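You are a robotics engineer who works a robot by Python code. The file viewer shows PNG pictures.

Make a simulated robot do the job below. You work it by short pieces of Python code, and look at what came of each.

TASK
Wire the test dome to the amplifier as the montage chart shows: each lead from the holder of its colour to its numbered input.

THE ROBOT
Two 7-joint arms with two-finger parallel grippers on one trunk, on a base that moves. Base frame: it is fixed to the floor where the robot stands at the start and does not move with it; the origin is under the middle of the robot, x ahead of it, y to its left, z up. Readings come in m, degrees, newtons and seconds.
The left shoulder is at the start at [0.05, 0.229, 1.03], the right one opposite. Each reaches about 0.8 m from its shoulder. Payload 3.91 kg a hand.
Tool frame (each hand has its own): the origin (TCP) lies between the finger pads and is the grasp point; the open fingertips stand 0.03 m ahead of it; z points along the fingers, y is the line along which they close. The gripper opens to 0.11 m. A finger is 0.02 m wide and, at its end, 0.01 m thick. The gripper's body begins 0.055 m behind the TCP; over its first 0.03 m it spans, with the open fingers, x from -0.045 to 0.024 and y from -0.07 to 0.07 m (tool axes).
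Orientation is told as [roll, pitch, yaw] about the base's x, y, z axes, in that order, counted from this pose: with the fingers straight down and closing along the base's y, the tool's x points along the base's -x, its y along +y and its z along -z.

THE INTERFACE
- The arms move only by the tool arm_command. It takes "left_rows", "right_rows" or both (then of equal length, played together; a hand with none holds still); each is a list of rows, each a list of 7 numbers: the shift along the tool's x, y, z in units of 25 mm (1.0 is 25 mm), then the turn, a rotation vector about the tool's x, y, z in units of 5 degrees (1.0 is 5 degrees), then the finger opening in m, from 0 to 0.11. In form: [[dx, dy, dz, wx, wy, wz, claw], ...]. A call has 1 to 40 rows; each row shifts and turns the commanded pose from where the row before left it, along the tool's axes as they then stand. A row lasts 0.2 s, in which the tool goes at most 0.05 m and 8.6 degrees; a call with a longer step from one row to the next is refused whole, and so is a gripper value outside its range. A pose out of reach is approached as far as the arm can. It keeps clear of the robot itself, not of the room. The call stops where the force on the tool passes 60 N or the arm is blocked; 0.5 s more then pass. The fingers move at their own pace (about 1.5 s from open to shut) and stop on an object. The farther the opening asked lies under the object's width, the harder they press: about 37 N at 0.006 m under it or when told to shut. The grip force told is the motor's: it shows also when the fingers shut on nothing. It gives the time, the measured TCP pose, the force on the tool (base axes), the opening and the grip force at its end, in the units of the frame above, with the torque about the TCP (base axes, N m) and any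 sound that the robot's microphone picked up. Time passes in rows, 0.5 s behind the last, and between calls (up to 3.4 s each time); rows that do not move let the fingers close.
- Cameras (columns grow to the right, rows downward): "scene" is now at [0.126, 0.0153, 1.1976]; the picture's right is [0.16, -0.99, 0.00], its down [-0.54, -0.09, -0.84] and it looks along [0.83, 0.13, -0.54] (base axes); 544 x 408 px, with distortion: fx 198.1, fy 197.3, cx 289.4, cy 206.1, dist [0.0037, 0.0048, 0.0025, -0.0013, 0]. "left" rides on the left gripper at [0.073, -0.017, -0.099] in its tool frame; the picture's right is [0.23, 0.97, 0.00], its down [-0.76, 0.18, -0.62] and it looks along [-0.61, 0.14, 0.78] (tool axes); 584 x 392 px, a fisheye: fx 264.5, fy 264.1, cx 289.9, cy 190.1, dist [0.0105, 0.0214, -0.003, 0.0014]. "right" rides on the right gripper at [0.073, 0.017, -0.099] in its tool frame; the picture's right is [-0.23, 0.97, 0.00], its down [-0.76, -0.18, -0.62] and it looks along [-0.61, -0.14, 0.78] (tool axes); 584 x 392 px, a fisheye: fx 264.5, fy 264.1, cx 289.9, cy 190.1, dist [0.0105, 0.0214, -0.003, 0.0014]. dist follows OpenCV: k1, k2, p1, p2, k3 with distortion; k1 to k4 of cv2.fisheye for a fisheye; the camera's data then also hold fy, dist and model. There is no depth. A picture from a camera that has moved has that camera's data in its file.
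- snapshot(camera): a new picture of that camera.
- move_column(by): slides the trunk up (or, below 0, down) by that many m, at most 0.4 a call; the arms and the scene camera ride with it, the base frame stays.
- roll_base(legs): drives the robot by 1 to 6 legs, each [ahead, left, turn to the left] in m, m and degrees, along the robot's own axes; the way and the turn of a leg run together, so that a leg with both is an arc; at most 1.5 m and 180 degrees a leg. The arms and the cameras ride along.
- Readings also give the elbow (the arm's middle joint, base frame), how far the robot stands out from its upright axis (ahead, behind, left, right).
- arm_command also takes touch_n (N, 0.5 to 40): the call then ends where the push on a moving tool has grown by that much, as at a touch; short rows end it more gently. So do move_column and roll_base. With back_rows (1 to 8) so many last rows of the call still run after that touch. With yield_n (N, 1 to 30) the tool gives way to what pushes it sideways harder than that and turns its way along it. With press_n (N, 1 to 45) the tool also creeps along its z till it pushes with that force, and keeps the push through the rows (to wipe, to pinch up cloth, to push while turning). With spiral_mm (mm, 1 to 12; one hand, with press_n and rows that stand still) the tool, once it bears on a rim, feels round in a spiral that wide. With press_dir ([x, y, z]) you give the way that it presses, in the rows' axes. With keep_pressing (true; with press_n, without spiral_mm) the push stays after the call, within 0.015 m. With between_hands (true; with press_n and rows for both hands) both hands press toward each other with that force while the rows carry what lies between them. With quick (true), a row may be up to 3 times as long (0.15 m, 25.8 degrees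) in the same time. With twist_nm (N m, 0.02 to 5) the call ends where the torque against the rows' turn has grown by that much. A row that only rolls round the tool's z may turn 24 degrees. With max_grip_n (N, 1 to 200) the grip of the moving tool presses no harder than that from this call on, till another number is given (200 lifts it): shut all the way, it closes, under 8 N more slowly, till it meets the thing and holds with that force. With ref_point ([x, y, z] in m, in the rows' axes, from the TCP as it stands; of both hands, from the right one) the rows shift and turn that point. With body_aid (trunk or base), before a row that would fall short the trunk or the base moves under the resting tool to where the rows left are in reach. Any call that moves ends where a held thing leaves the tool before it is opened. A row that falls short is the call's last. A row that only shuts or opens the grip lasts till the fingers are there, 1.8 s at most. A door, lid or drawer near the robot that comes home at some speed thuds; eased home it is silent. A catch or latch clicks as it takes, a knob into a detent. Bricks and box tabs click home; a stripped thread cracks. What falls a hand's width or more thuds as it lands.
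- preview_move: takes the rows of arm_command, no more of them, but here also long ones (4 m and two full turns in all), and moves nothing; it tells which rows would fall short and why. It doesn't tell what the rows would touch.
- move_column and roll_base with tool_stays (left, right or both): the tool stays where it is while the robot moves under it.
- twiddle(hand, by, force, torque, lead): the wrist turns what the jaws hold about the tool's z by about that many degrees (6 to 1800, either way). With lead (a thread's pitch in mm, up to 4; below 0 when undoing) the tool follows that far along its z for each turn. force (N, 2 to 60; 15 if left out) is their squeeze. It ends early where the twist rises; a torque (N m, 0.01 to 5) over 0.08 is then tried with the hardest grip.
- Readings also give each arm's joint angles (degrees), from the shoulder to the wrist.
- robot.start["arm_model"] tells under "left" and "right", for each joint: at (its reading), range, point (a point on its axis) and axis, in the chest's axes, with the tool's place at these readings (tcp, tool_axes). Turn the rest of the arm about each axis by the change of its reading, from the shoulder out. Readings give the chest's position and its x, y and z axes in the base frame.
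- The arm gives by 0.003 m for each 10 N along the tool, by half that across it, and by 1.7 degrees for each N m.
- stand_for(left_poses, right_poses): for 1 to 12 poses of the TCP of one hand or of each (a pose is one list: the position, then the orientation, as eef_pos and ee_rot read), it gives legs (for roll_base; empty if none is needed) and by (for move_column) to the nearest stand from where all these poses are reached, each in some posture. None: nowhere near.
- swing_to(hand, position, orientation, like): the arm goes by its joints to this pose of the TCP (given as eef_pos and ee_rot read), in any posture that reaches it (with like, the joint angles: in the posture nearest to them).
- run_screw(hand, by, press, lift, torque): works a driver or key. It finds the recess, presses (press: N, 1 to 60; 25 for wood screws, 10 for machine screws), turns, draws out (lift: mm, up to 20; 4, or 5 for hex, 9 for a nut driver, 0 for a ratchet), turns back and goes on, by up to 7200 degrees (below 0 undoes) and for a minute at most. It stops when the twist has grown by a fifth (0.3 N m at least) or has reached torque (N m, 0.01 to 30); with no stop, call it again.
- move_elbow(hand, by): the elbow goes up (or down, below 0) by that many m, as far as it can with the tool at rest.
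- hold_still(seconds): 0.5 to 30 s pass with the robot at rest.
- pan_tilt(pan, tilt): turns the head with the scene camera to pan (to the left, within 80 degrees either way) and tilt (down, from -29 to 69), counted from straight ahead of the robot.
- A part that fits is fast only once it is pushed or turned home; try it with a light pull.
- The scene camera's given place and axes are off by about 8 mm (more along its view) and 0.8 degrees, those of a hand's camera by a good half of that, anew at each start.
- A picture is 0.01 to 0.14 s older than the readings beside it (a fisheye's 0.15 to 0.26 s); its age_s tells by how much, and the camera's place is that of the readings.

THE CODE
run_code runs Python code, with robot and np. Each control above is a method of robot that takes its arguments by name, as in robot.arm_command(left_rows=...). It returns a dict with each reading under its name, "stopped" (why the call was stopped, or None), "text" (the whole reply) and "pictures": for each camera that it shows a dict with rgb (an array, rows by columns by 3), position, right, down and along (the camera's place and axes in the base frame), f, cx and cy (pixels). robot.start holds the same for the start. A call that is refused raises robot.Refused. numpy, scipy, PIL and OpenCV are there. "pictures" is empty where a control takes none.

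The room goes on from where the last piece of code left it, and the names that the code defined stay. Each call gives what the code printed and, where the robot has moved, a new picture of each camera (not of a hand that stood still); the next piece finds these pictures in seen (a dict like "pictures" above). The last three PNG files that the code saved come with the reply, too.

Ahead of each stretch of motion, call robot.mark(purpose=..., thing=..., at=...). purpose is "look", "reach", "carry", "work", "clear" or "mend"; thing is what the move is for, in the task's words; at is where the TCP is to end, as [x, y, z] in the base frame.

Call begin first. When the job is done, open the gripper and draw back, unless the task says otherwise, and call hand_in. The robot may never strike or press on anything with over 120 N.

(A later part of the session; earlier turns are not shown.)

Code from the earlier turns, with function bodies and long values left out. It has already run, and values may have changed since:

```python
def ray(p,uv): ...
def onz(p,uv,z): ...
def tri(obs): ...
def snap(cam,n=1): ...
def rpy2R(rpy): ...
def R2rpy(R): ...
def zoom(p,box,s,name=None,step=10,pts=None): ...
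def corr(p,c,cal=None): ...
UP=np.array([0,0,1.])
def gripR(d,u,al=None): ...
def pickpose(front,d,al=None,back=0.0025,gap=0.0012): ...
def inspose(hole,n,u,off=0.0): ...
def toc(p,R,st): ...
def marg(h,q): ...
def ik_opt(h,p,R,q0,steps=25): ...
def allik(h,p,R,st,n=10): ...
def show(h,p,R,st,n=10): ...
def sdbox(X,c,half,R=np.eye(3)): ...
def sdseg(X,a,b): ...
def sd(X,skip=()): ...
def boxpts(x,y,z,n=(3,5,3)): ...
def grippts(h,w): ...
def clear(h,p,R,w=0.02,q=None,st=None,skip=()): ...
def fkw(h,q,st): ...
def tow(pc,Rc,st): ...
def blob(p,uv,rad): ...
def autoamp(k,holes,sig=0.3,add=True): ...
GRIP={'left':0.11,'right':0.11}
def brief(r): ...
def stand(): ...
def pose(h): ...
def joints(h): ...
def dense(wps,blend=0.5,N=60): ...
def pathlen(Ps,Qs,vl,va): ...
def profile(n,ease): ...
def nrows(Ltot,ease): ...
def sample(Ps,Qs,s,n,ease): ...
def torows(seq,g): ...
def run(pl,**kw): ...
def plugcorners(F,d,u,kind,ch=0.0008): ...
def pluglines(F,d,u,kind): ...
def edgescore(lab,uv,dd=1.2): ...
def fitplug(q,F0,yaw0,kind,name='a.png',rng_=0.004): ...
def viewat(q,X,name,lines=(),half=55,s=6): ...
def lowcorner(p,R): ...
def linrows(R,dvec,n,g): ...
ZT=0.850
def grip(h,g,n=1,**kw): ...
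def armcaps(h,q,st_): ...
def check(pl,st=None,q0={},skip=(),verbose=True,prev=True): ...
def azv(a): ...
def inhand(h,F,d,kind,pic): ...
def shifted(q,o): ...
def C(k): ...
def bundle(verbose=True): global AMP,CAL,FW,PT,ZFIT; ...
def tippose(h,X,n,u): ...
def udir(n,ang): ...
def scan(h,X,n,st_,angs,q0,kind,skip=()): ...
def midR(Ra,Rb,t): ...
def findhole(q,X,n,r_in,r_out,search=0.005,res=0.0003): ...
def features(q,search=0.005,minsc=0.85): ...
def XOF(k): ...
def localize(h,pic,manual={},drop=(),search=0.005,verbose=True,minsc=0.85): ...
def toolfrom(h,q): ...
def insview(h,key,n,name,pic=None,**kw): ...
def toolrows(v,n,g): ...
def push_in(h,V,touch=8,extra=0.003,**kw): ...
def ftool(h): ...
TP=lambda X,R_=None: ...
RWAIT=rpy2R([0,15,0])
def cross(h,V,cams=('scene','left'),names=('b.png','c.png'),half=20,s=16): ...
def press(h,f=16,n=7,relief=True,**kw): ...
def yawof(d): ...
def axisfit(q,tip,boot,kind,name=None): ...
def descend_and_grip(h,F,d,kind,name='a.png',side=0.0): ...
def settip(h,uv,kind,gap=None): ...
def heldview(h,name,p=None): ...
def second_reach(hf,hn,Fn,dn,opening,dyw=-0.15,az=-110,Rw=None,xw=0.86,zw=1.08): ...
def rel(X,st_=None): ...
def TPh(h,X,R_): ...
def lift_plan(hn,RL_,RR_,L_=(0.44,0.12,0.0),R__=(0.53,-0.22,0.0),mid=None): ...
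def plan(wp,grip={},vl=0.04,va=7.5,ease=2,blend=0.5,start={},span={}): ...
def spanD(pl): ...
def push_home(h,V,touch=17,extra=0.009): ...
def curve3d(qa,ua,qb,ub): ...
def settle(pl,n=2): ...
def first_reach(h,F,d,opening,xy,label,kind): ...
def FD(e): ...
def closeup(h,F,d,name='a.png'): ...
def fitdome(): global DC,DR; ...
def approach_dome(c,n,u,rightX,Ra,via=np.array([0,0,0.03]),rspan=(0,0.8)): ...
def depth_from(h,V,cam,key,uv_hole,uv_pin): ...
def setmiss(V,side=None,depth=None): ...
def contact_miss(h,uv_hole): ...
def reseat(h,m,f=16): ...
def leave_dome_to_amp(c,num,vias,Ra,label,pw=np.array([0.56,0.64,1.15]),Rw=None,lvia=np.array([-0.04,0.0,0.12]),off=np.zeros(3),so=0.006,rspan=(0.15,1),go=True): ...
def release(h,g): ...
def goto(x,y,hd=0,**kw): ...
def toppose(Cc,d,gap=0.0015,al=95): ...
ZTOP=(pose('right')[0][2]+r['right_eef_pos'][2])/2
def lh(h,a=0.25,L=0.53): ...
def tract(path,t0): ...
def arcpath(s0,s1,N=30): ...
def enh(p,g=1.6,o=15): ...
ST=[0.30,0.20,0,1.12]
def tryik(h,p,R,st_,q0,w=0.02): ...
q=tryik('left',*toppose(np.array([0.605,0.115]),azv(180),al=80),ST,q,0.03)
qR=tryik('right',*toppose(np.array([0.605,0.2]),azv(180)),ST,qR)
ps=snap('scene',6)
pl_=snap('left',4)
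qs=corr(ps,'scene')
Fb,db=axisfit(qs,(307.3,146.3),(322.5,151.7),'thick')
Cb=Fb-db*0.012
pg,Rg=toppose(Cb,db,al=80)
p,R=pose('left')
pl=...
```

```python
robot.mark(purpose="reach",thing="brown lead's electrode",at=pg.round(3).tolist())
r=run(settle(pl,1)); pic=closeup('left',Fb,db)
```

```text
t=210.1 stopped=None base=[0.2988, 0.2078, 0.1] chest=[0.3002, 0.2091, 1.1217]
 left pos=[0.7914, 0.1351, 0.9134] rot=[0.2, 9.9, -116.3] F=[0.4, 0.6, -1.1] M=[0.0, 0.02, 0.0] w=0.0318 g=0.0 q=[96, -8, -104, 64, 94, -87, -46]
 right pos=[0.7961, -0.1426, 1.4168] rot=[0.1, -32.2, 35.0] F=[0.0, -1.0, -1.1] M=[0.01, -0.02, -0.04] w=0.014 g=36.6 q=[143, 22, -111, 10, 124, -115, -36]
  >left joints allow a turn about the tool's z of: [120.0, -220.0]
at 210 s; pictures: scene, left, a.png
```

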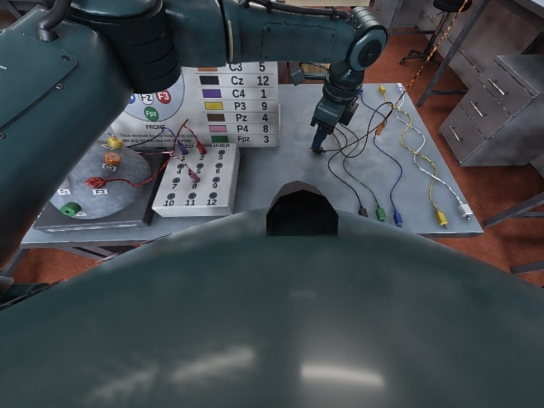

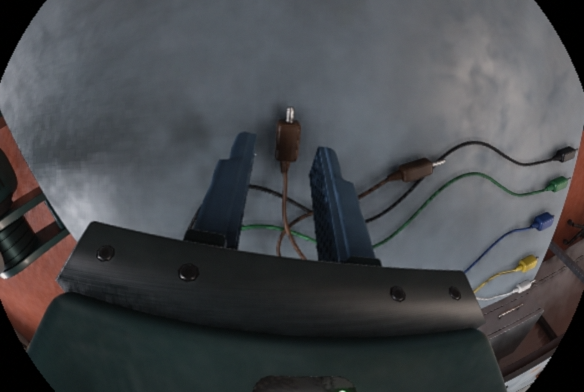

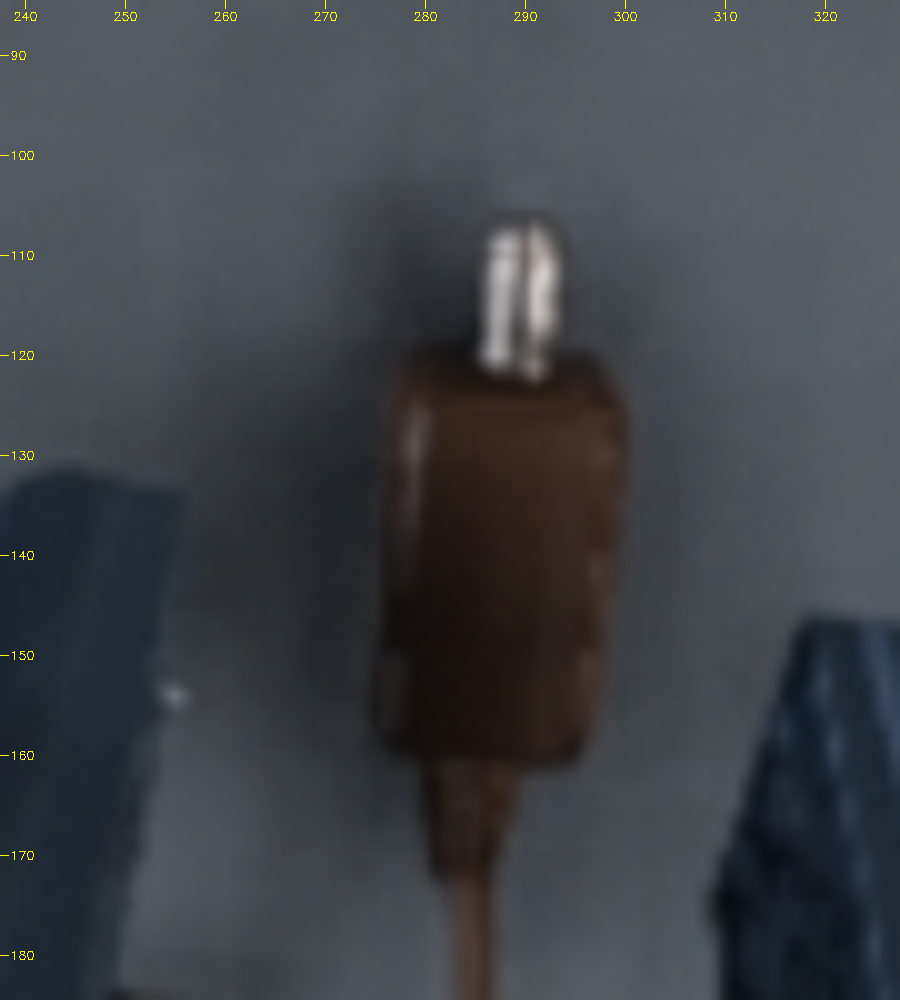

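```python
Fb,db=axisfit(corr(pic,'left'),(290,107),(284,172.5),'thick'); Cb=Fb-db*0.012
pg,Rg=toppose(Cb,db,gap=0.003,al=80); g=GRIP['left']
pl=plan({'left':[(pg,Rg)]},vl=0.009,ease=1)
r=run(pl,touch_n=3)
p,R=pose('left'); print('low corner',lowcorner(p,R))
r=grip('left',0.0,2); ZTOPL=pose('left')[0][2]; print(ZTOPL)
```

```text
plug front [0.7991 0.1496 0.857 ] yaw 70.8 len 0.0443
t=211.8 stopped=None base=[0.2988, 0.2078, 0.1] chest=[0.3002, 0.209, 1.1217]
 left pos=[0.7913, 0.1327, 0.8851] rot=[0.0, 10.2, -109.4] F=[0.2, 0.1, 0.4] M=[0.01, 0.01, 0.05] w=0.0318 g=0.1 q=[93, -10, -105, 60, 93, -86, -40]
 right pos=[0.7961, -0.1426, 1.4168] rot=[0.1, -32.2, 35.0] F=[-0.7, 0.7, 0.1] M=[0.02, 0.01, 0.03] w=0.014 g=36.8 q=[143, 22, -111, 10, 124, -115, -36]
  >left joints allow a turn about the tool's z of: [130.0, -210.0]
low corner [0.7894 0.129  0.8527]
t=212.6 stopped=None base=[0.2988, 0.2078, 0.1] chest=[0.3002, 0.2091, 1.1217]
 left pos=[0.7914, 0.1328, 0.8851] rot=[0.0, 10.2, -109.4] F=[-0.1, -0.1, -0.3] M=[-0.02, 0.01, 0.03] w=0.014 g=37.1 q=[93, -10, -105, 60, 93, -86, -40]
 right pos=[0.7961, -0.1426, 1.4168] rot=[0.1, -32.2, 35.0] F=[-0.4, -0.2, -0.4] M=[0.01, 0.02, 0.02] w=0.014 g=37.0 q=[143, 22, -111, 10, 124, -115, -36]
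  >left joints allow a turn about the tool's z of: [130.0, -210.0]
0.8840184955282788
at 213 s; pictures: scene, left
```

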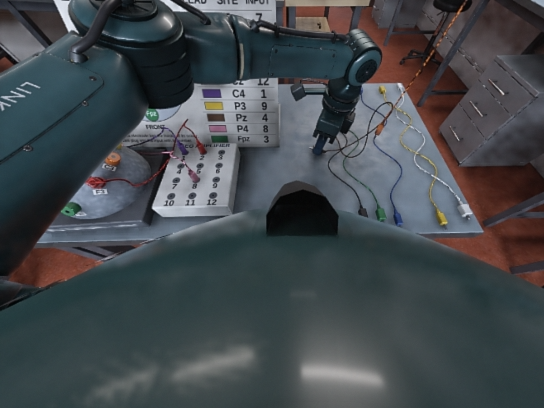

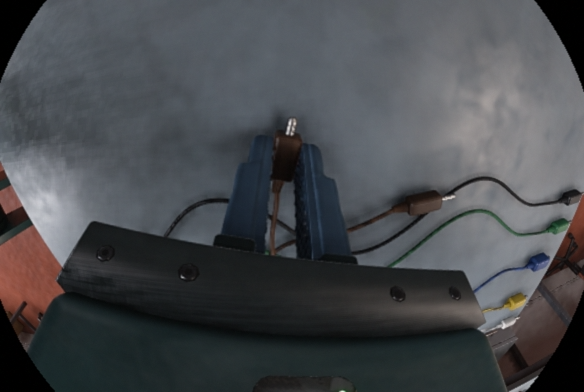

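```python
tgt=np.array([0.785,-0.225,1.475])
pl=plan({'right':[(tgt,rpy2R([0,-60,10]))]},vl=0.012,va=5); e=check(pl)
robot.mark(purpose="work",thing="orange lead, pulled out of the twist with the brown lead",at=tgt.tolist())
r=run(pl,touch_n=5)
ps=snap('scene',6); zoom(enh(ps),(290,20,520,220),6,'a.png')
```

```text
right rows 11 marg 1 err 0.000 q [140.  46. -69.  47.  84. -96.  -5.] {'fing': (0.478, 'chart', 0), 'body': (0.526, 'chart', 0), 'cam': (0.588, 'table', 6), 'arm': (0.287, 'table', 0)}
arm-arm 0.312 at 0
preview: every row is in reach
t=217.0 stopped=None base=[0.2988, 0.2078, 0.1] chest=[0.3001, 0.2089, 1.1216]
 left pos=[0.7912, 0.1326, 0.8851] rot=[0.0, 10.2, -109.4] F=[0.3, 0.1, 0.0] M=[-0.01, -0.01, 0.01] w=0.014 g=37.2 q=[93, -10, -105, 60, 93, -86, -40]
 right pos=[0.7842, -0.2247, 1.4741] rot=[0.3, -59.9, 9.7] F=[0.2, -0.1, 0.1] M=[0.01, 0.02, 0.07] w=0.014 g=36.9 q=[157, 46, -109, 48, 112, -84, -6]
  >right joints allow a turn about the tool's z of: [180.0, -160.0]
at 218 s; pictures: scene, right, a.png
```

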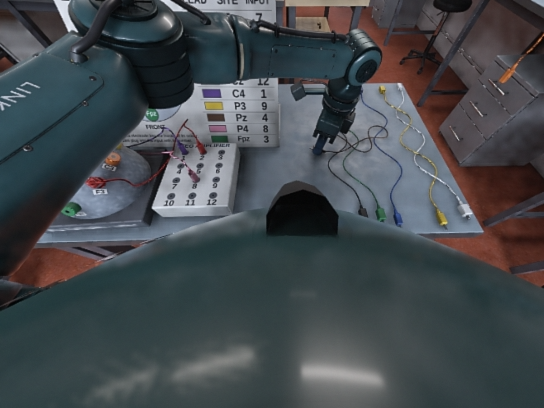

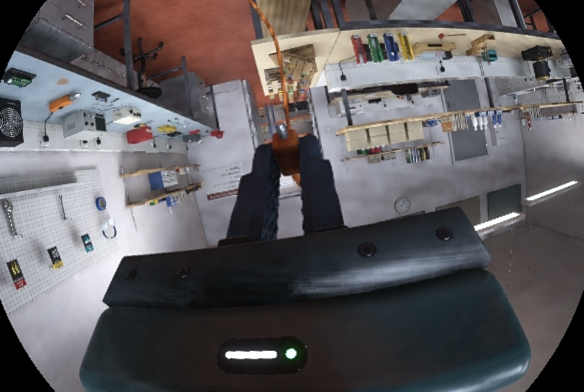

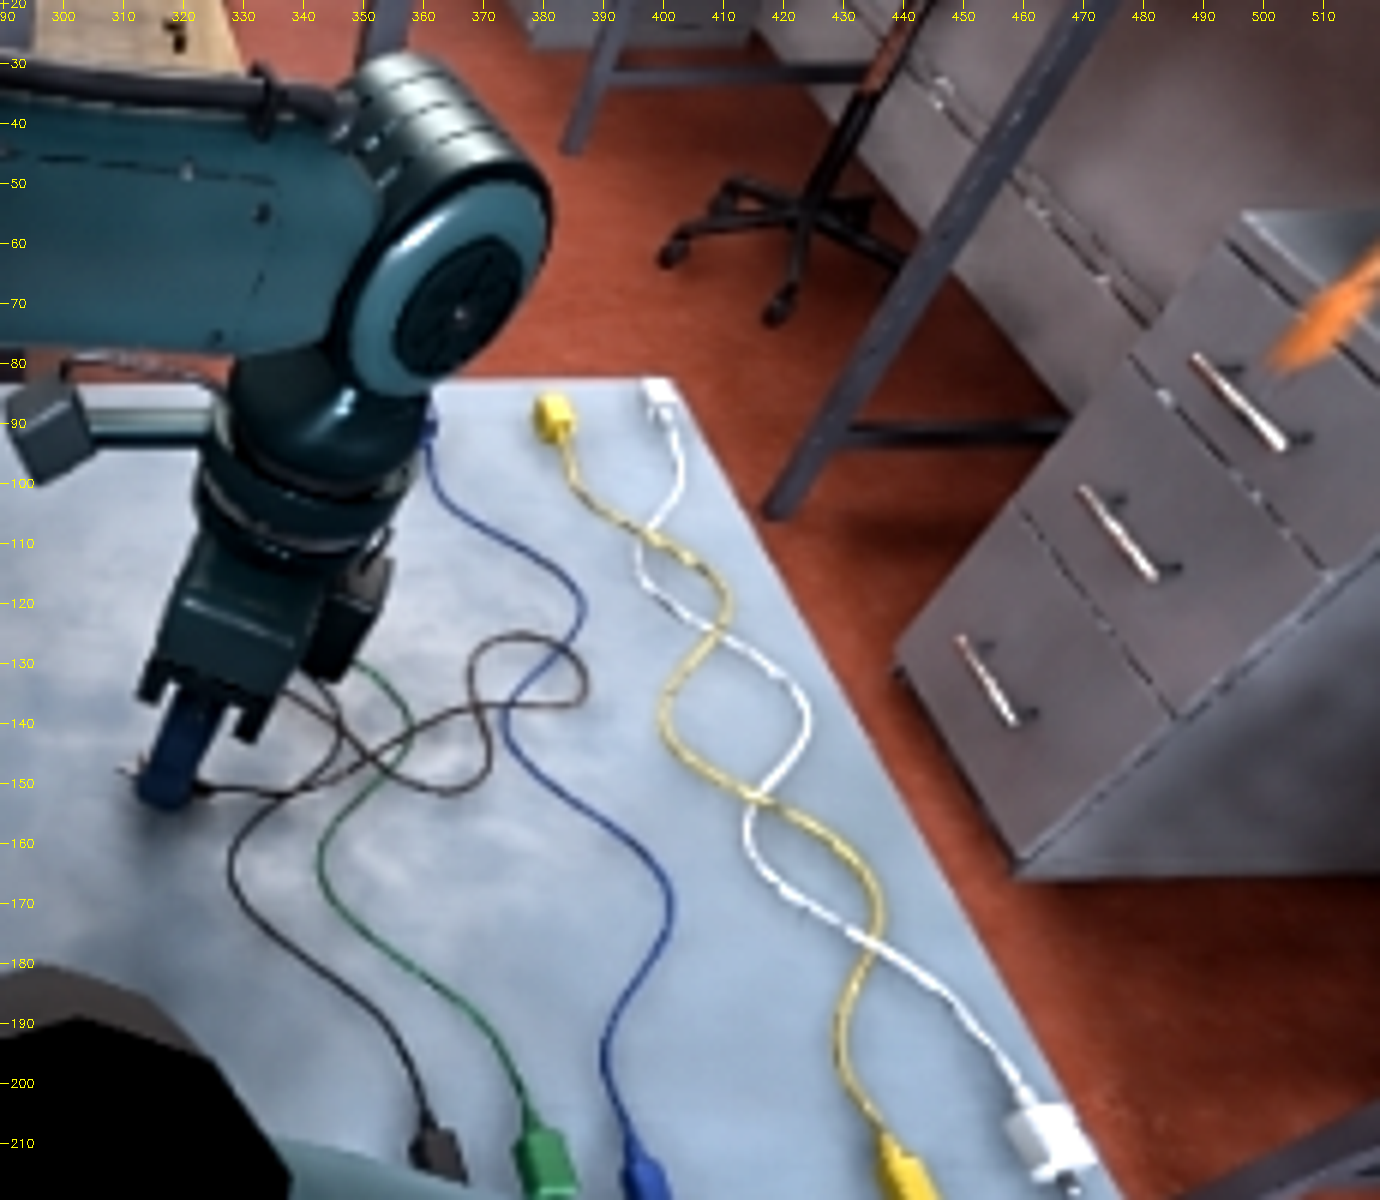

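```python
p,R=pose('left'); Cn=np.array([0.607,0.118]); pn,Rn=toppose(Cn,azv(180),al=80); pn[2]=ZTOPL
pl=plan({'left':[(p+[-0.02,0.005,0.045],R),(np.array([0.69,0.14,0.965]),midR(R,Rn,0.55)),(pn+[0.0,0,0.035],Rn),(pn+[0,0,0.005],Rn)]},vl=0.028,va=7.5)
e=check(pl)
robot.mark(purpose="carry",thing="brown lead's electrode",at=pn.round(3).tolist())
r=run(pl)
r=brief(robot.arm_command(left_rows=linrows(Rn,[0,0,-0.007],4,0.0),touch_n=2))
```

```text
left rows 19 marg 15 err 0.000 q [ 90.  -0. -98.  96.  99. -81.  95.] {'fing': (0.008, 'table', 18), 'body': (0.085, 'table', 18), 'cam': (0.063, 'chart', 0), 'arm': (0.118, 'chart', 0)}
arm-arm 0.180 at 16
preview: every row is in reach
t=226.0 stopped=None base=[0.2988, 0.2078, 0.1] chest=[0.3009, 0.2098, 1.1194]
 left pos=[0.6123, 0.1152, 0.8907] rot=[-0.1, 10.3, 0.2] F=[0.3, 0.1, -0.3] M=[-0.02, 0.03, 0.01] w=0.014 g=36.8 q=[99, -2, -106, 96, 108, -73, 93]
 right pos=[0.7845, -0.2245, 1.4746] rot=[0.3, -59.9, 9.7] F=[0.2, 0.0, -0.7] M=[0.01, -0.01, -0.03] w=0.014 g=37.1 q=[157, 46, -109, 46, 112, -84, -7]
  >left joints allow a turn about the tool's z of: [260.0, -100.0]
t=227.7 stopped=stopped in row 4 (left hand): the force on the tool changed by as much as was asked; the commanded pose now lies on the row's line, as far along as the tool got base=[0.2989, 0.2078, 0.1] chest=[0.3008, 0.2098, 1.1193]
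 left pos=[0.6143, 0.117, 0.8864] rot=[-0.1, 10.3, 0.1] F=[-0.2, 0.3, 0.1] M=[-0.02, 0.0, 0.0] w=0.014 g=37.4 q=[98, -3, -106, 95, 108, -72, 93]
 right pos=[0.7846, -0.2245, 1.4745] rot=[0.3, -59.9, 9.7] F=[-0.7, 0.4, -1.0] M=[0.0, -0.04, 0.02] w=0.014 g=37.3 q=[157, 46, -109, 46, 112, -84, -7]
  >left joints allow a turn about the tool's z of: [260.0, -100.0]
  >stopped in row 4 (left hand): the force on the tool changed by as much as was asked; the commanded pose now lies on the row's line, as far along as the tool got
at 228 s; pictures: scene, left
```

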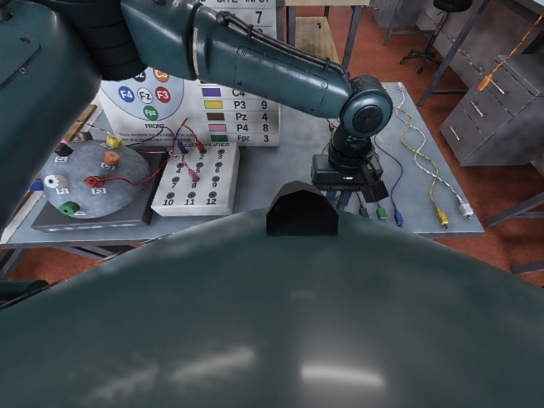

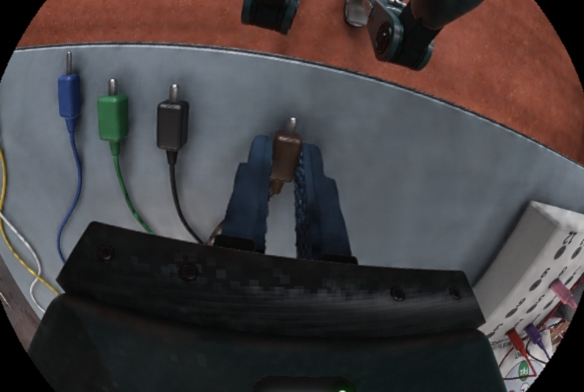

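```python
ps=snap('scene',4); qs=corr(ps,'scene'); zoom(enh(ps),(465,50,515,100),12,'a.png',step=5)
dr=ray(qs,(477,91.5)); o=qs['position']
for y in (-0.225,-0.21,-0.195): print((o+dr*(y-o[1])/dr[1]).round(3))
```

```text
[ 0.869 -0.225  0.965]
[ 0.853 -0.21   0.974]
[ 0.837 -0.195  0.983]
at 228 s; pictures: a.png
```

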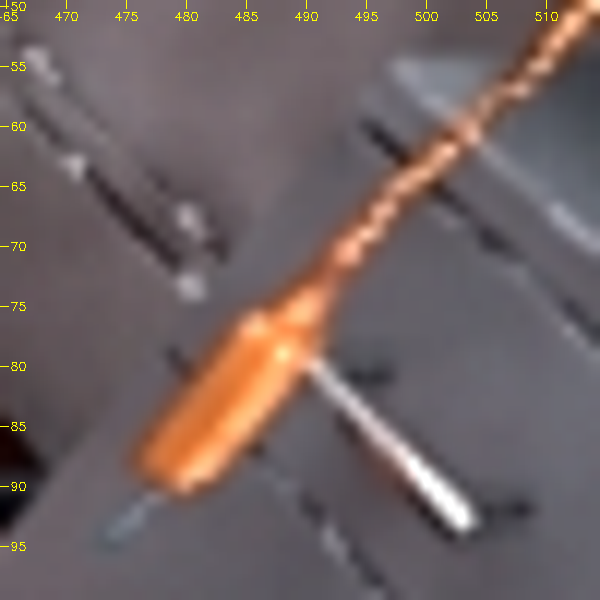

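```python
p,R=pose('left'); pw=np.array([0.655,0.43,1.13])
Co=np.array([0.603,0.198]); po,Ro=toppose(Co,azv(180)); po[2]=ZTOP
wl=[(p+[0.005,0.0,0.05],R),(np.array([0.63,0.22,1.06]),RWAIT),(pw,RWAIT)]
wr=[(np.array([0.90,-0.03,1.46]),rpy2R([0,-60,5])),(np.array([0.945,0.14,1.425]),rpy2R([0,-60,3])),(np.array([0.87,0.162,1.35]),rpy2R([0,-52,0])),(np.array([0.72,0.18,1.235]),rpy2R([0,-32,0])),(np.array([0.60,0.193,1.07]),rpy2R([0,-10,0])),(po+[-0.005,0,0.05],Ro),(po+[0,0,0.005],Ro)]
pl=plan({'left':wl,'right':wr},grip={'left':0.028},vl=0.032,va=7,span={'left':(0,0.45)})
e=check(pl)
path=[a+b[:,2]*0.022 for a,b in pl['seq']['right']]
print(np.c_[np.array(path),tract(path,(0.99,0.16))].round(3)[14:])
```

```text
left rows 36 marg 7 err 0.000 q [ 130.   49. -104.  105.  132. -108.   58.] {'fing': (0.013, 'table', 0), 'body': (0.09, 'table', 0), 'cam': (0.143, 'table', 0), 'arm': (0.136, 'hred', 0)}
right rows 36 marg 17 err 0.000 q [  95.   16. -102.  124.   83.  -80.  108.] {'fing': (0.011, 'table', 35), 'body': (0.086, 'amp', 35), 'cam': (0.127, 'table', 35), 'arm': (0.141, 'table', 35)}
arm-arm 0.081 at 25
preview: every row is in reach
[[   0.952    0.141    1.403    0.956    0.115 -102.948]
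 [   0.931    0.15     1.381    0.956    0.115 -102.948]
 [   0.909    0.156    1.358    0.956    0.115 -102.948]
 [   0.885    0.161    1.336    0.956    0.115 -102.948]
 [   0.86     0.165    1.315    0.956    0.115 -102.948]
 [   0.835    0.168    1.295    0.956    0.115 -102.948]
 [   0.809    0.171    1.275    0.956    0.115 -102.948]
 [   0.783    0.174    1.255    0.956    0.115 -102.948]
 [   0.757    0.177    1.235    0.956    0.115 -102.948]
 [   0.733    0.18     1.213    0.956    0.115 -102.948]
 [   0.711    0.182    1.188    0.956    0.115 -102.948]
 [   0.691    0.184    1.163    0.956    0.115 -102.948]
 [   0.671    0.186    1.137    0.956    0.115 -102.948]
 [   0.652    0.188    1.111    0.956    0.115 -102.948]
 [   0.632    0.19     1.085    0.956    0.115 -102.948]
 [   0.615    0.192    1.057    0.956    0.115 -102.948]
 [   0.604    0.194    1.028    0.956    0.115 -102.948]
 [   0.601    0.195    0.996    0.956    0.115 -102.948]
 [   0.6      0.196    0.964    0.956    0.115 -102.948]
 [   0.598    0.197    0.933    0.956    0.115 -102.948]
 [   0.599    0.198    0.901    0.956    0.115 -102.948]
 [   0.601    0.198    0.88     0.956    0.115 -102.948]
 [   0.602    0.198    0.87     0.956    0.115 -102.948]]
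at 228 s; pictures: scene
```

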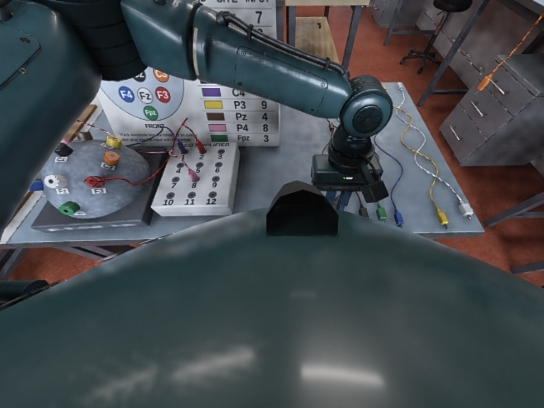

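```python
robot.mark(purpose="clear",thing="brown lead's electrode",at=pw.tolist())
r=grip('left',0.028,1)
pl=plan({'left':wl,'right':wr},grip={'left':0.028},vl=0.032,va=7,span={'left':(0,0.45)})
robot.mark(purpose="carry",thing="orange lead",at=po.round(3).tolist())
r=run(pl)
r=brief(robot.arm_command(right_rows=linrows(Ro,[0,0,-0.011],5,0.0),touch_n=2))
ps=snap('scene',6); zoom(enh(ps),(260,70,420,230),8,'a.png')
```

```text
t=228.2 stopped=None base=[0.2988, 0.2078, 0.1] chest=[0.3009, 0.2098, 1.1194]
 left pos=[0.6126, 0.1166, 0.8862] rot=[-0.1, 10.3, 0.1] F=[0.2, 0.2, -0.4] M=[0.01, -0.02, 0.03] w=0.0281 g=0.0 q=[98, -3, -106, 96, 108, -72, 93]
 right pos=[0.7846, -0.2245, 1.4745] rot=[0.3, -59.9, 9.7] F=[0.5, 0.0, -0.2] M=[0.03, 0.02, 0.04] w=0.014 g=37.1 q=[157, 46, -109, 46, 112, -84, -7]
  >left joints allow a turn about the tool's z of: [260.0, -100.0]
t=235.8 stopped=None base=[0.2988, 0.2078, 0.1] chest=[0.3008, 0.2098, 1.1194]
 left pos=[0.6549, 0.4306, 1.1301] rot=[0.0, 14.8, 0.1] F=[0.4, -0.4, -1.3] M=[0.0, -0.01, 0.02] w=0.0281 g=0.1 q=[124, 50, -97, 105, 130, -111, 61]
 right pos=[0.5993, 0.1967, 0.8895] rot=[0.0, -5.0, 0.2] F=[-0.8, -0.4, 0.8] M=[0.0, -0.02, -0.03] w=0.014 g=36.6 q=[130, -2, -131, 124, 106, -39, 105]
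  >left joints allow a turn about the tool's z of: [230.0, -130.0]
  >right joints allow a turn about the tool's z of: [90.0, -280.0]
t=236.9 stopped=stopped in row 3 (right hand): the force on the tool changed by as much as was asked; the commanded pose now lies on the row's line, as far along as the tool got base=[0.2988, 0.2078, 0.1] chest=[0.3008, 0.2098, 1.1193]
 left pos=[0.6548, 0.4306, 1.1301] rot=[0.1, 14.7, 0.2] F=[0.4, -0.7, 0.4] M=[0.02, 0.03, 0.01] w=0.0281 g=0.0 q=[124, 50, -97, 105, 130, -111, 61]
 right pos=[0.5986, 0.1982, 0.889] rot=[0.0, -5.0, 0.2] F=[-0.3, 0.0, 0.0] M=[-0.01, 0.0, -0.01] w=0.014 g=37.4 q=[130, -2, -131, 124, 106, -39, 105]
  >right joints allow a turn about the tool's z of: [90.0, -280.0]
  >stopped in row 3 (right hand): the force on the tool changed by as much as was asked; the commanded pose now lies on the row's line, as far along as the tool got
at 237 s; pictures: scene, right, left, a.png
```

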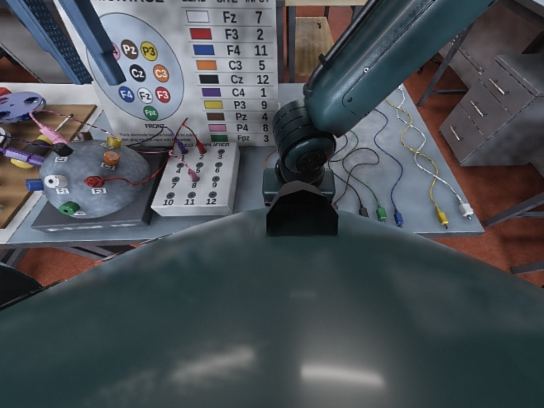

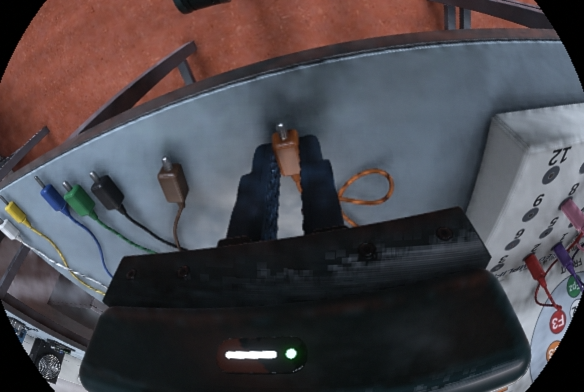

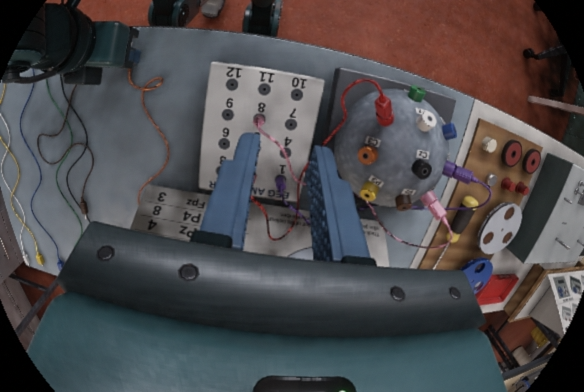

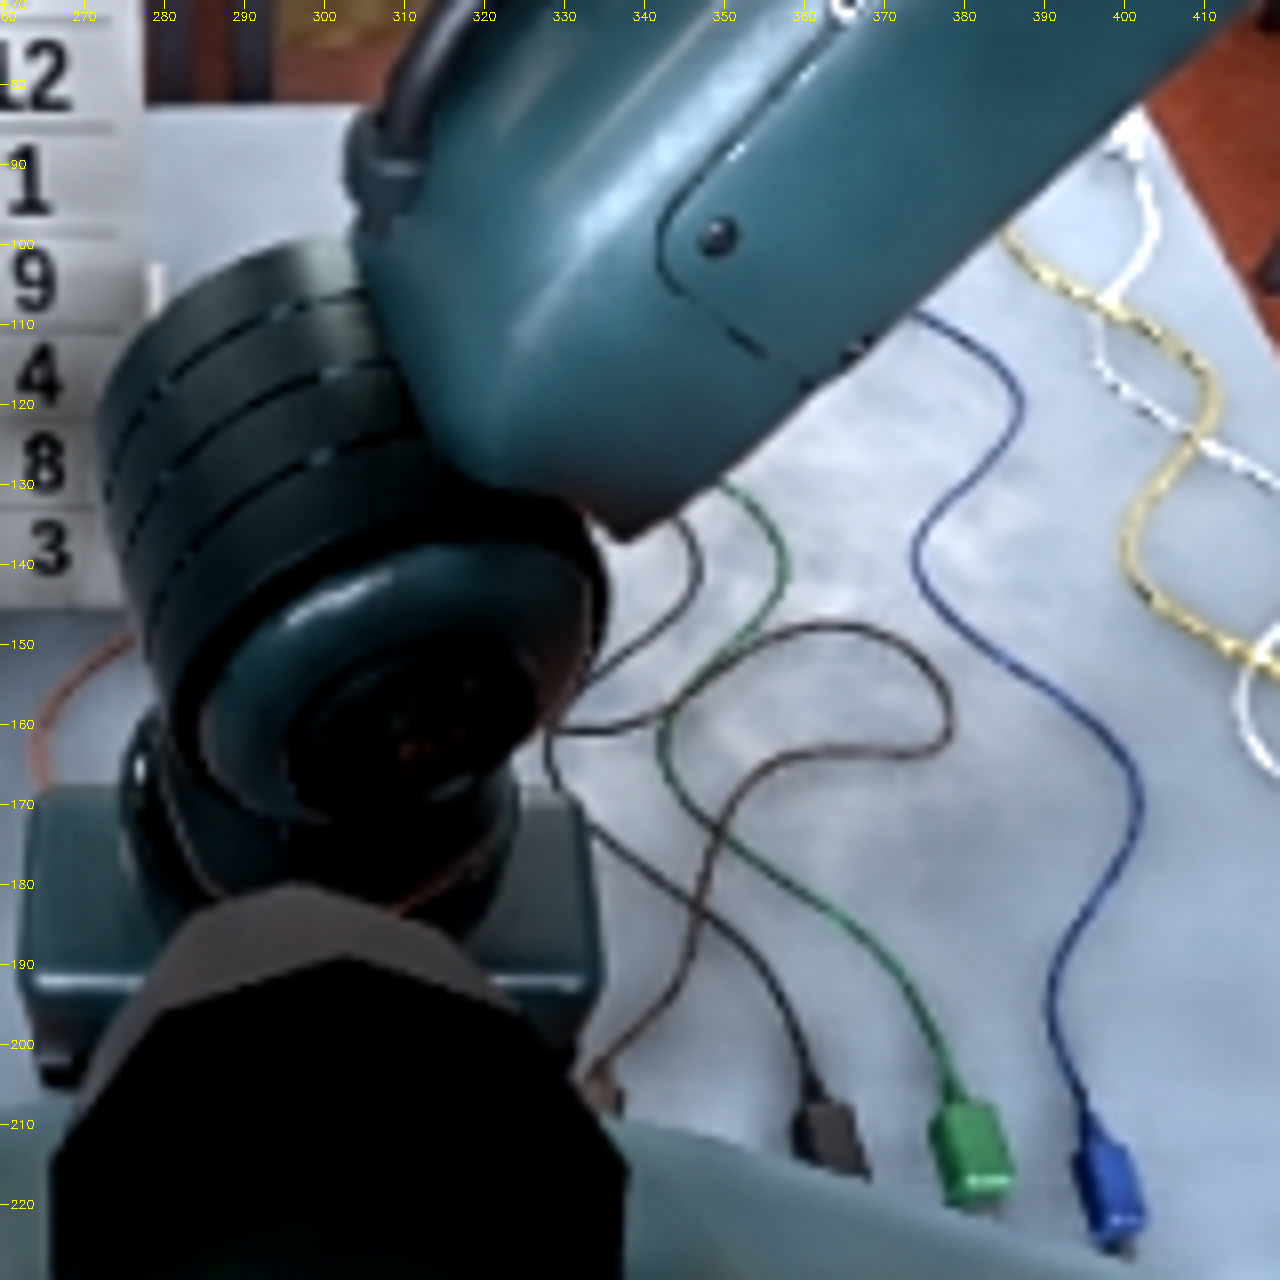

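```python
F=np.array([0.99,0.165,ZT+0.0055]); d=azv(-5); pg,Rg=pickpose(F,d); p,R=pose('right')
robot.mark(purpose="reach",thing="orange lead's plug",at=pg.round(3).tolist())
r=grip('right',0.026,1)
p,R=pose('right')
wr=[(p+[0,0,0.055],R),(np.array([0.68,0.16,1.0]),rpy2R([0,0,60])),(np.array([0.80,0.14,1.0]),rpy2R([0,25,135])),(pg+[-0.045,-0.005,0.065],Rg)]
pl=plan({'right':wr},grip={'right':0.024},vl=0.035,va=8); e=check(pl); print(R2rpy(Rg))
```

```text
t=237.4 stopped=None base=[0.2988, 0.2078, 0.1] chest=[0.3008, 0.2097, 1.1194]
 left pos=[0.6549, 0.4306, 1.1302] rot=[0.1, 14.7, 0.2] F=[-0.2, -0.2, 0.5] M=[0.04, 0.0, -0.03] w=0.0281 g=0.0 q=[124, 50, -97, 105, 130, -111, 61]
 right pos=[0.5984, 0.1984, 0.8895] rot=[0.0, -5.0, 0.2] F=[0.1, 0.5, 0.2] M=[0.01, 0.0, 0.0] w=0.0261 g=0.1 q=[130, -2, -130, 124, 106, -39, 105]
  >right joints allow a turn about the tool's z of: [90.0, -280.0]
right rows 27 marg 19 err 0.000 q [ 84.  19. -92.  89.  35. -77. -97.] {'fing': (0.02, 'table', 0), 'body': (-0.002, 'chart', 25), 'cam': (0.064, 'chart', 26), 'arm': (0.063, 'chart', 26)}
arm-arm 0.111 at 17
preview: every row is in reach
[  0.  50. 175.]
at 237 s; pictures: scene, right
```

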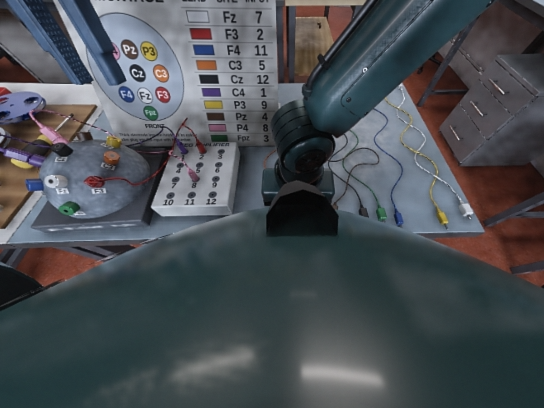

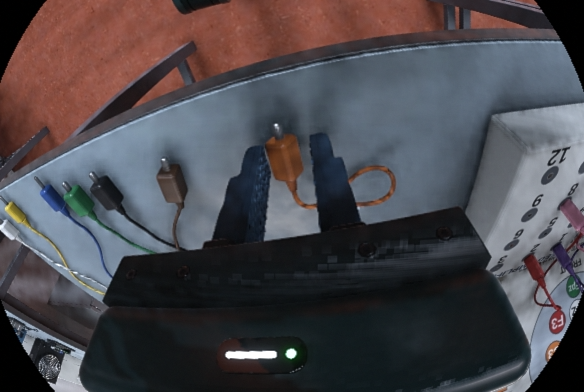

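```python
Rg=pickpose(F,azv(8))[1]
wr=[(p+[0,0,0.055],R),(np.array([0.67,0.16,1.0]),rpy2R([0,0,60])),(np.array([0.78,0.125,1.0]),rpy2R([0,25,140])),(np.array([0.875,0.12,0.965]),Rg)]
pl=plan({'right':wr},grip={'right':0.024},vl=0.035,va=8); e=check(pl)
r=run(settle(pl,1))
```

```text
right rows 28 marg 19 err 0.000 q [  85.   34.  -89.  106.   38.  -69. -107.] {'fing': (0.02, 'table', 0), 'body': (0.069, 'chart', 27), 'cam': (0.124, 'chart', 27), 'arm': (0.139, 'chart', 27)}
arm-arm 0.118 at 15
preview: every row is in reach
t=243.6 stopped=None base=[0.2988, 0.2078, 0.1] chest=[0.3008, 0.2098, 1.1189]
 left pos=[0.6549, 0.4306, 1.1301] rot=[0.1, 14.7, 0.2] F=[-0.1, -0.4, 0.3] M=[0.0, -0.01, -0.01] w=0.0281 g=0.0 q=[124, 50, -97, 105, 130, -111, 61]
 right pos=[0.8751, 0.1206, 0.9654] rot=[0.0, 50.1, -172.1] F=[-0.5, 0.3, 0.3] M=[-0.01, 0.0, -0.02] w=0.0246 g=0.1 q=[115, 26, -126, 106, 46, -50, -83]
  >right joints allow a turn about the tool's z of: [350.0, -110.0]
at 244 s; pictures: scene, right
```

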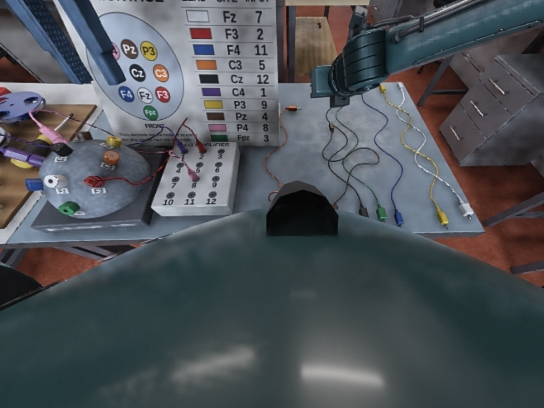

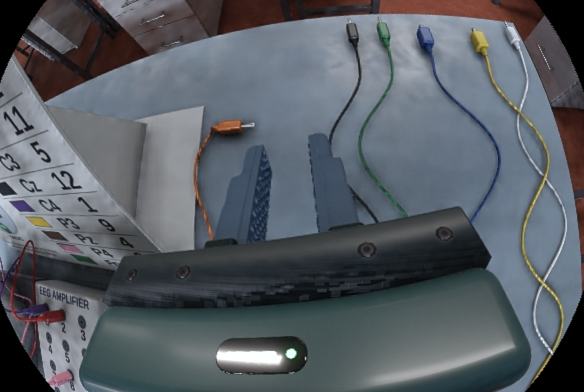

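```python
ps=snap('scene',8); pr=snap('right',4); pl_=snap('left',6)
zoom(enh(ps),(305,95,365,165),14,'a.png',step=5)
zoom(enh(pl_,1.3),(40,160,130,240),12,'b.png')
zoom(enh(pr,1.3),(290,120,410,240),8,'c.png')
```

```text
at 244 s; pictures: a.png, b.png, c.png
```

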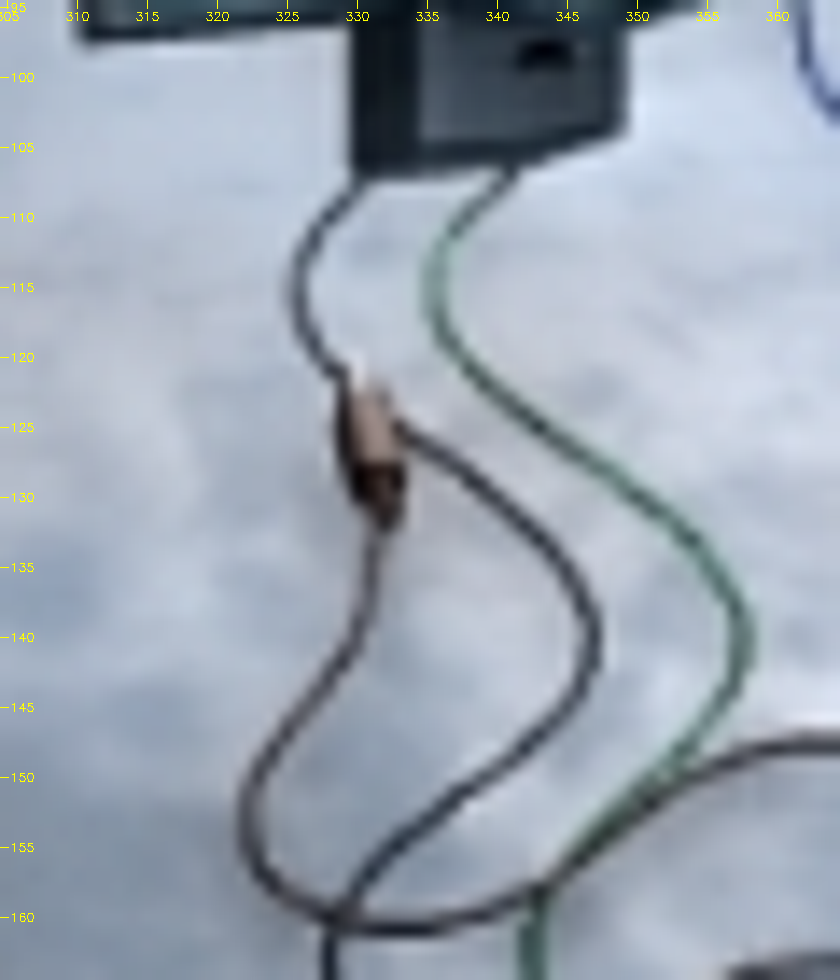

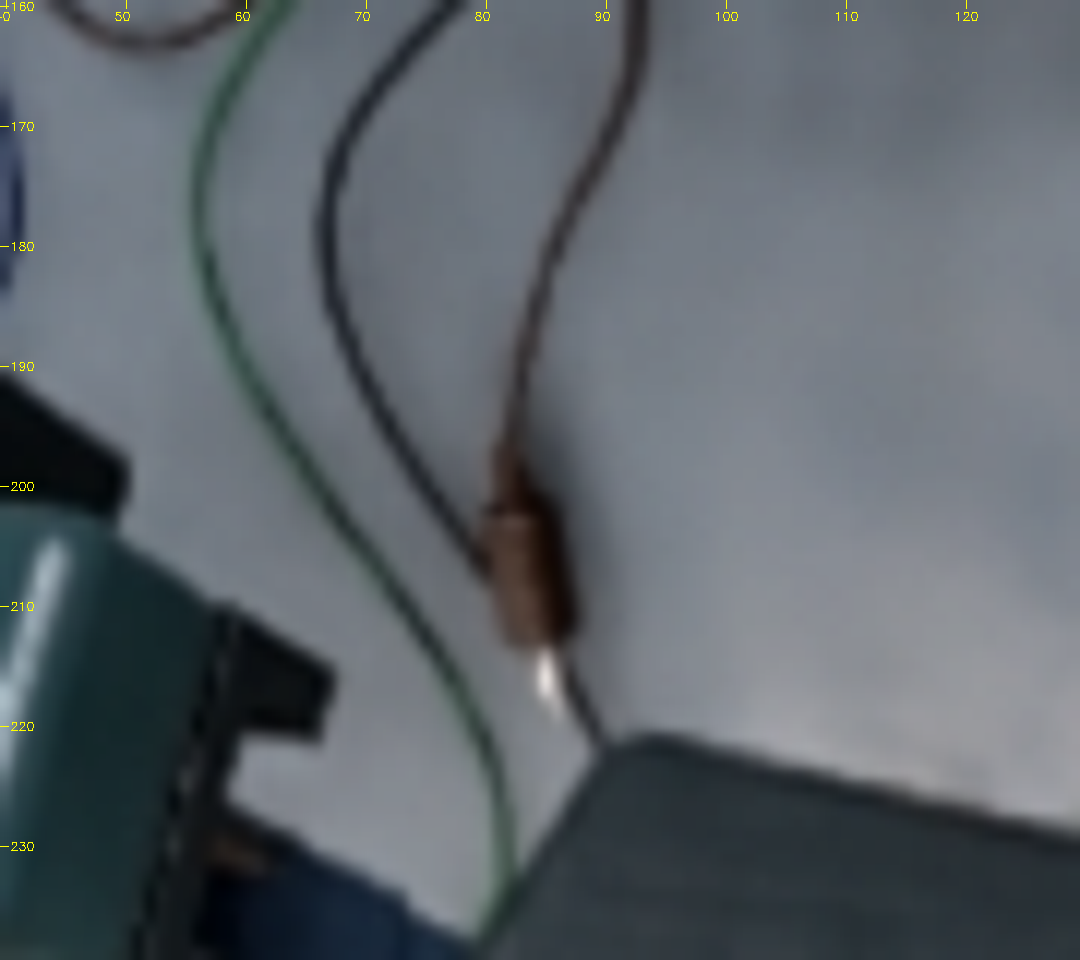

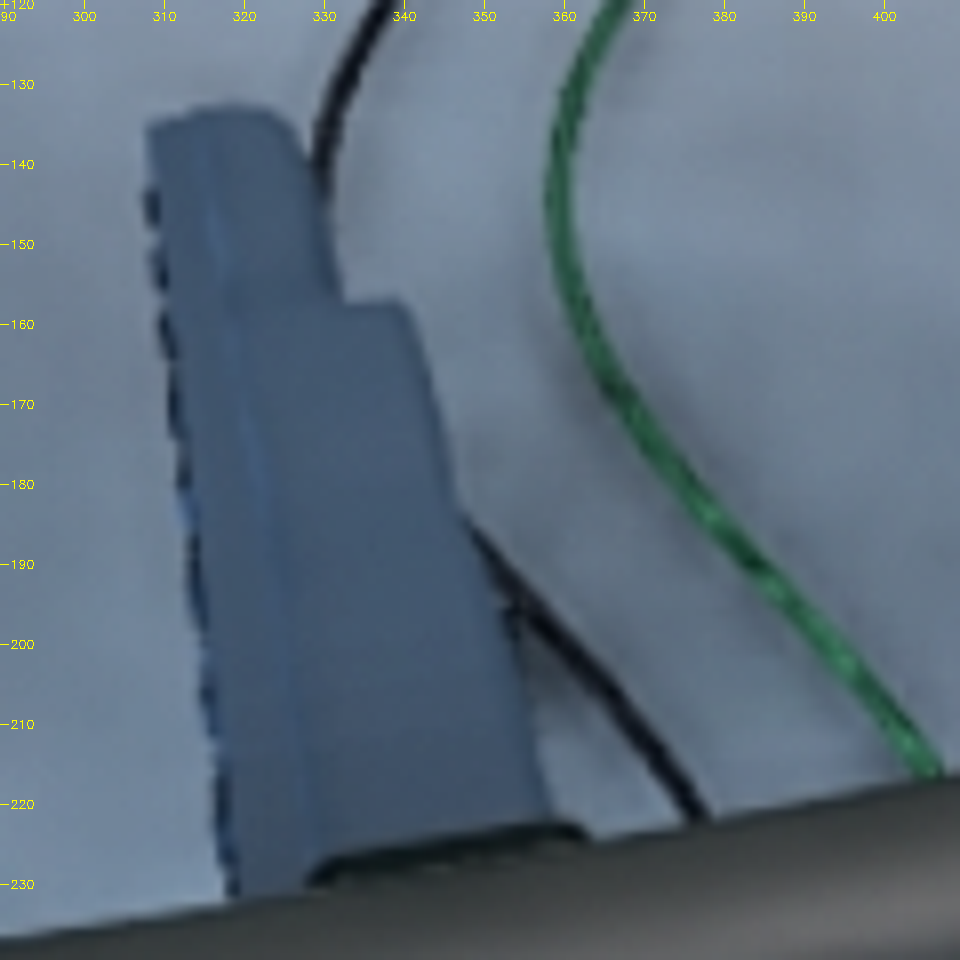

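```python
qs=corr(ps,'scene'); ql=corr(pl_,'left')
print(tri([(qs,(330,120.3)),(ql,(85.7,219))]),tri([(qs,(332,132.5)),(ql,(81.8,196.5))]))
F,d=axisfit(ql,(85.7,219),(81.8,196.5),'slim'); F2,d2=axisfit(qs,(330,120.3),(332,132.5),'slim')
F=np.array([0.897,0.094,ZT+0.0055]); d=azv(-2); pg,Rg=pickpose(F,d)
pl=plan({'right':[(pg+np.array([-0.003,0,0.028]),Rg)]},vl=0.022); e=check(pl)
robot.mark(purpose="reach",thing="brown lead's plug",at=pg.round(3).tolist())
r=run(settle(pl,1)); pic=closeup('right',F,d)
```

```text
(array([0.909 , 0.0917, 0.8549]), [array([-0. ,  0.1]), array([-0.1,  0.1])]) (array([0.8591, 0.0905, 0.8536]), [array([ 0.1, -0.1]), array([ 0.1, -0.1])])
plug front [0.8944 0.0922 0.8555] yaw 0.9 len 0.0501
plug front [0.8946 0.0916 0.8555] yaw 0.5 len 0.0521
right rows 6 marg 28 err 0.000 q [ 74.  35. -87. 107.  26. -77. -98.] {'fing': (0.029, 'table', 5), 'body': (0.057, 'table', 5), 'cam': (0.126, 'chart', 0), 'arm': (0.103, 'table', 5)}
arm-arm 0.228 at 0
preview: every row is in reach
t=245.3 stopped=None base=[0.2988, 0.2078, 0.1] chest=[0.3008, 0.2084, 1.1209]
 left pos=[0.6548, 0.4306, 1.13] rot=[0.1, 14.7, 0.2] F=[-0.2, 0.4, -0.1] M=[0.03, -0.01, -0.02] w=0.0281 g=0.0 q=[124, 50, -97, 106, 130, -111, 61]
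 right pos=[0.8606, 0.0964, 0.9042] rot=[-0.2, 50.2, 177.8] F=[0.6, -0.8, -0.4] M=[0.04, -0.01, -0.02] w=0.0246 g=0.1 q=[104, 26, -125, 107, 37, -61, -72]
  >right joints allow a turn about the tool's z of: [330.0, -120.0]
at 245 s; pictures: scene, right, a.png
```

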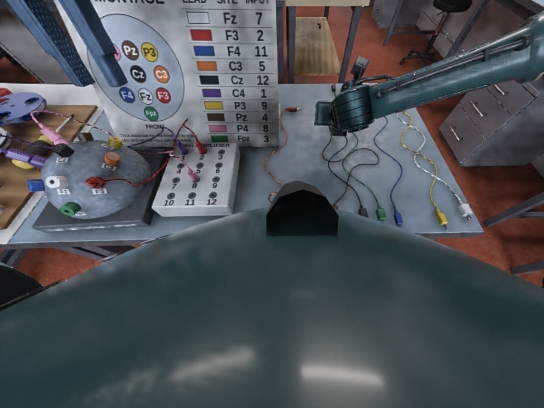

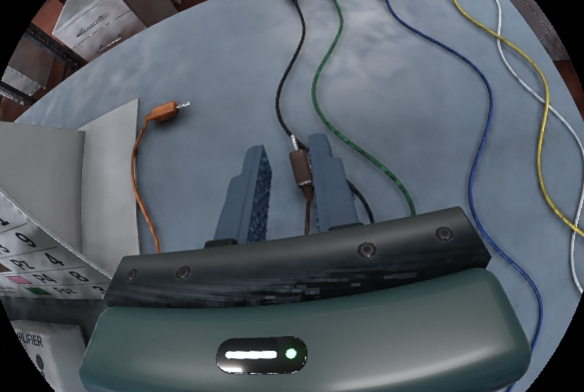

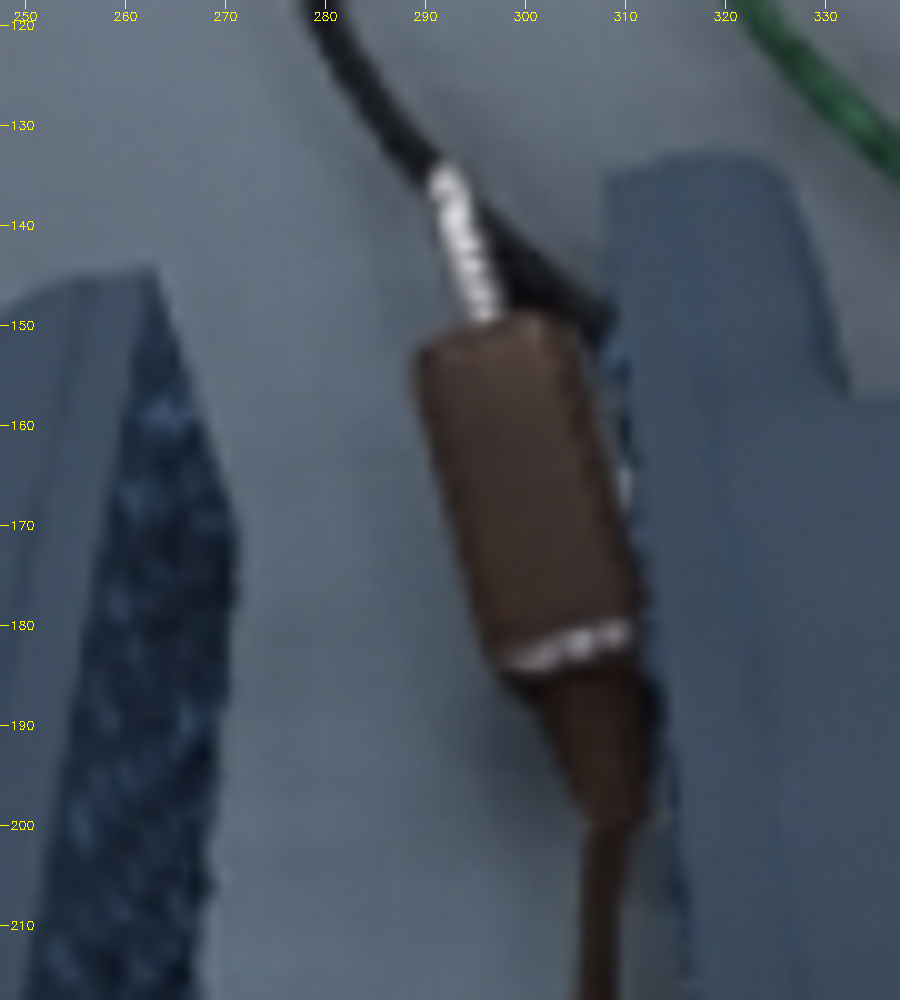

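```python
q=corr(pic,'right'); F,d=axisfit(q,(292,133.8),(309.3,200),'slim'); s_=np.cross(UP,d)
for uv in [(287,132),(298,143),(306,149),(351,186),(361,197),(370,210)]:
    X=onz(q,uv,ZT+0.0012); print(uv,'along %.1f side %.1f'%((X-F)@d*1000,(X-F)@s_*1000))
zoom(q,(300,130,390,225),9,'a.png')
```

```text
plug front [0.8969 0.0902 0.8555] yaw 3.1 len 0.0494
(287, 132) along 18.6 side 3.5
(298, 143) along 7.6 side -2.2
(306, 149) along 1.5 side -6.6
(351, 186) along -32.8 side -29.6
(361, 197) along -41.9 side -34.0
(370, 210) along -52.0 side -37.5
at 245 s; pictures: a.png
```

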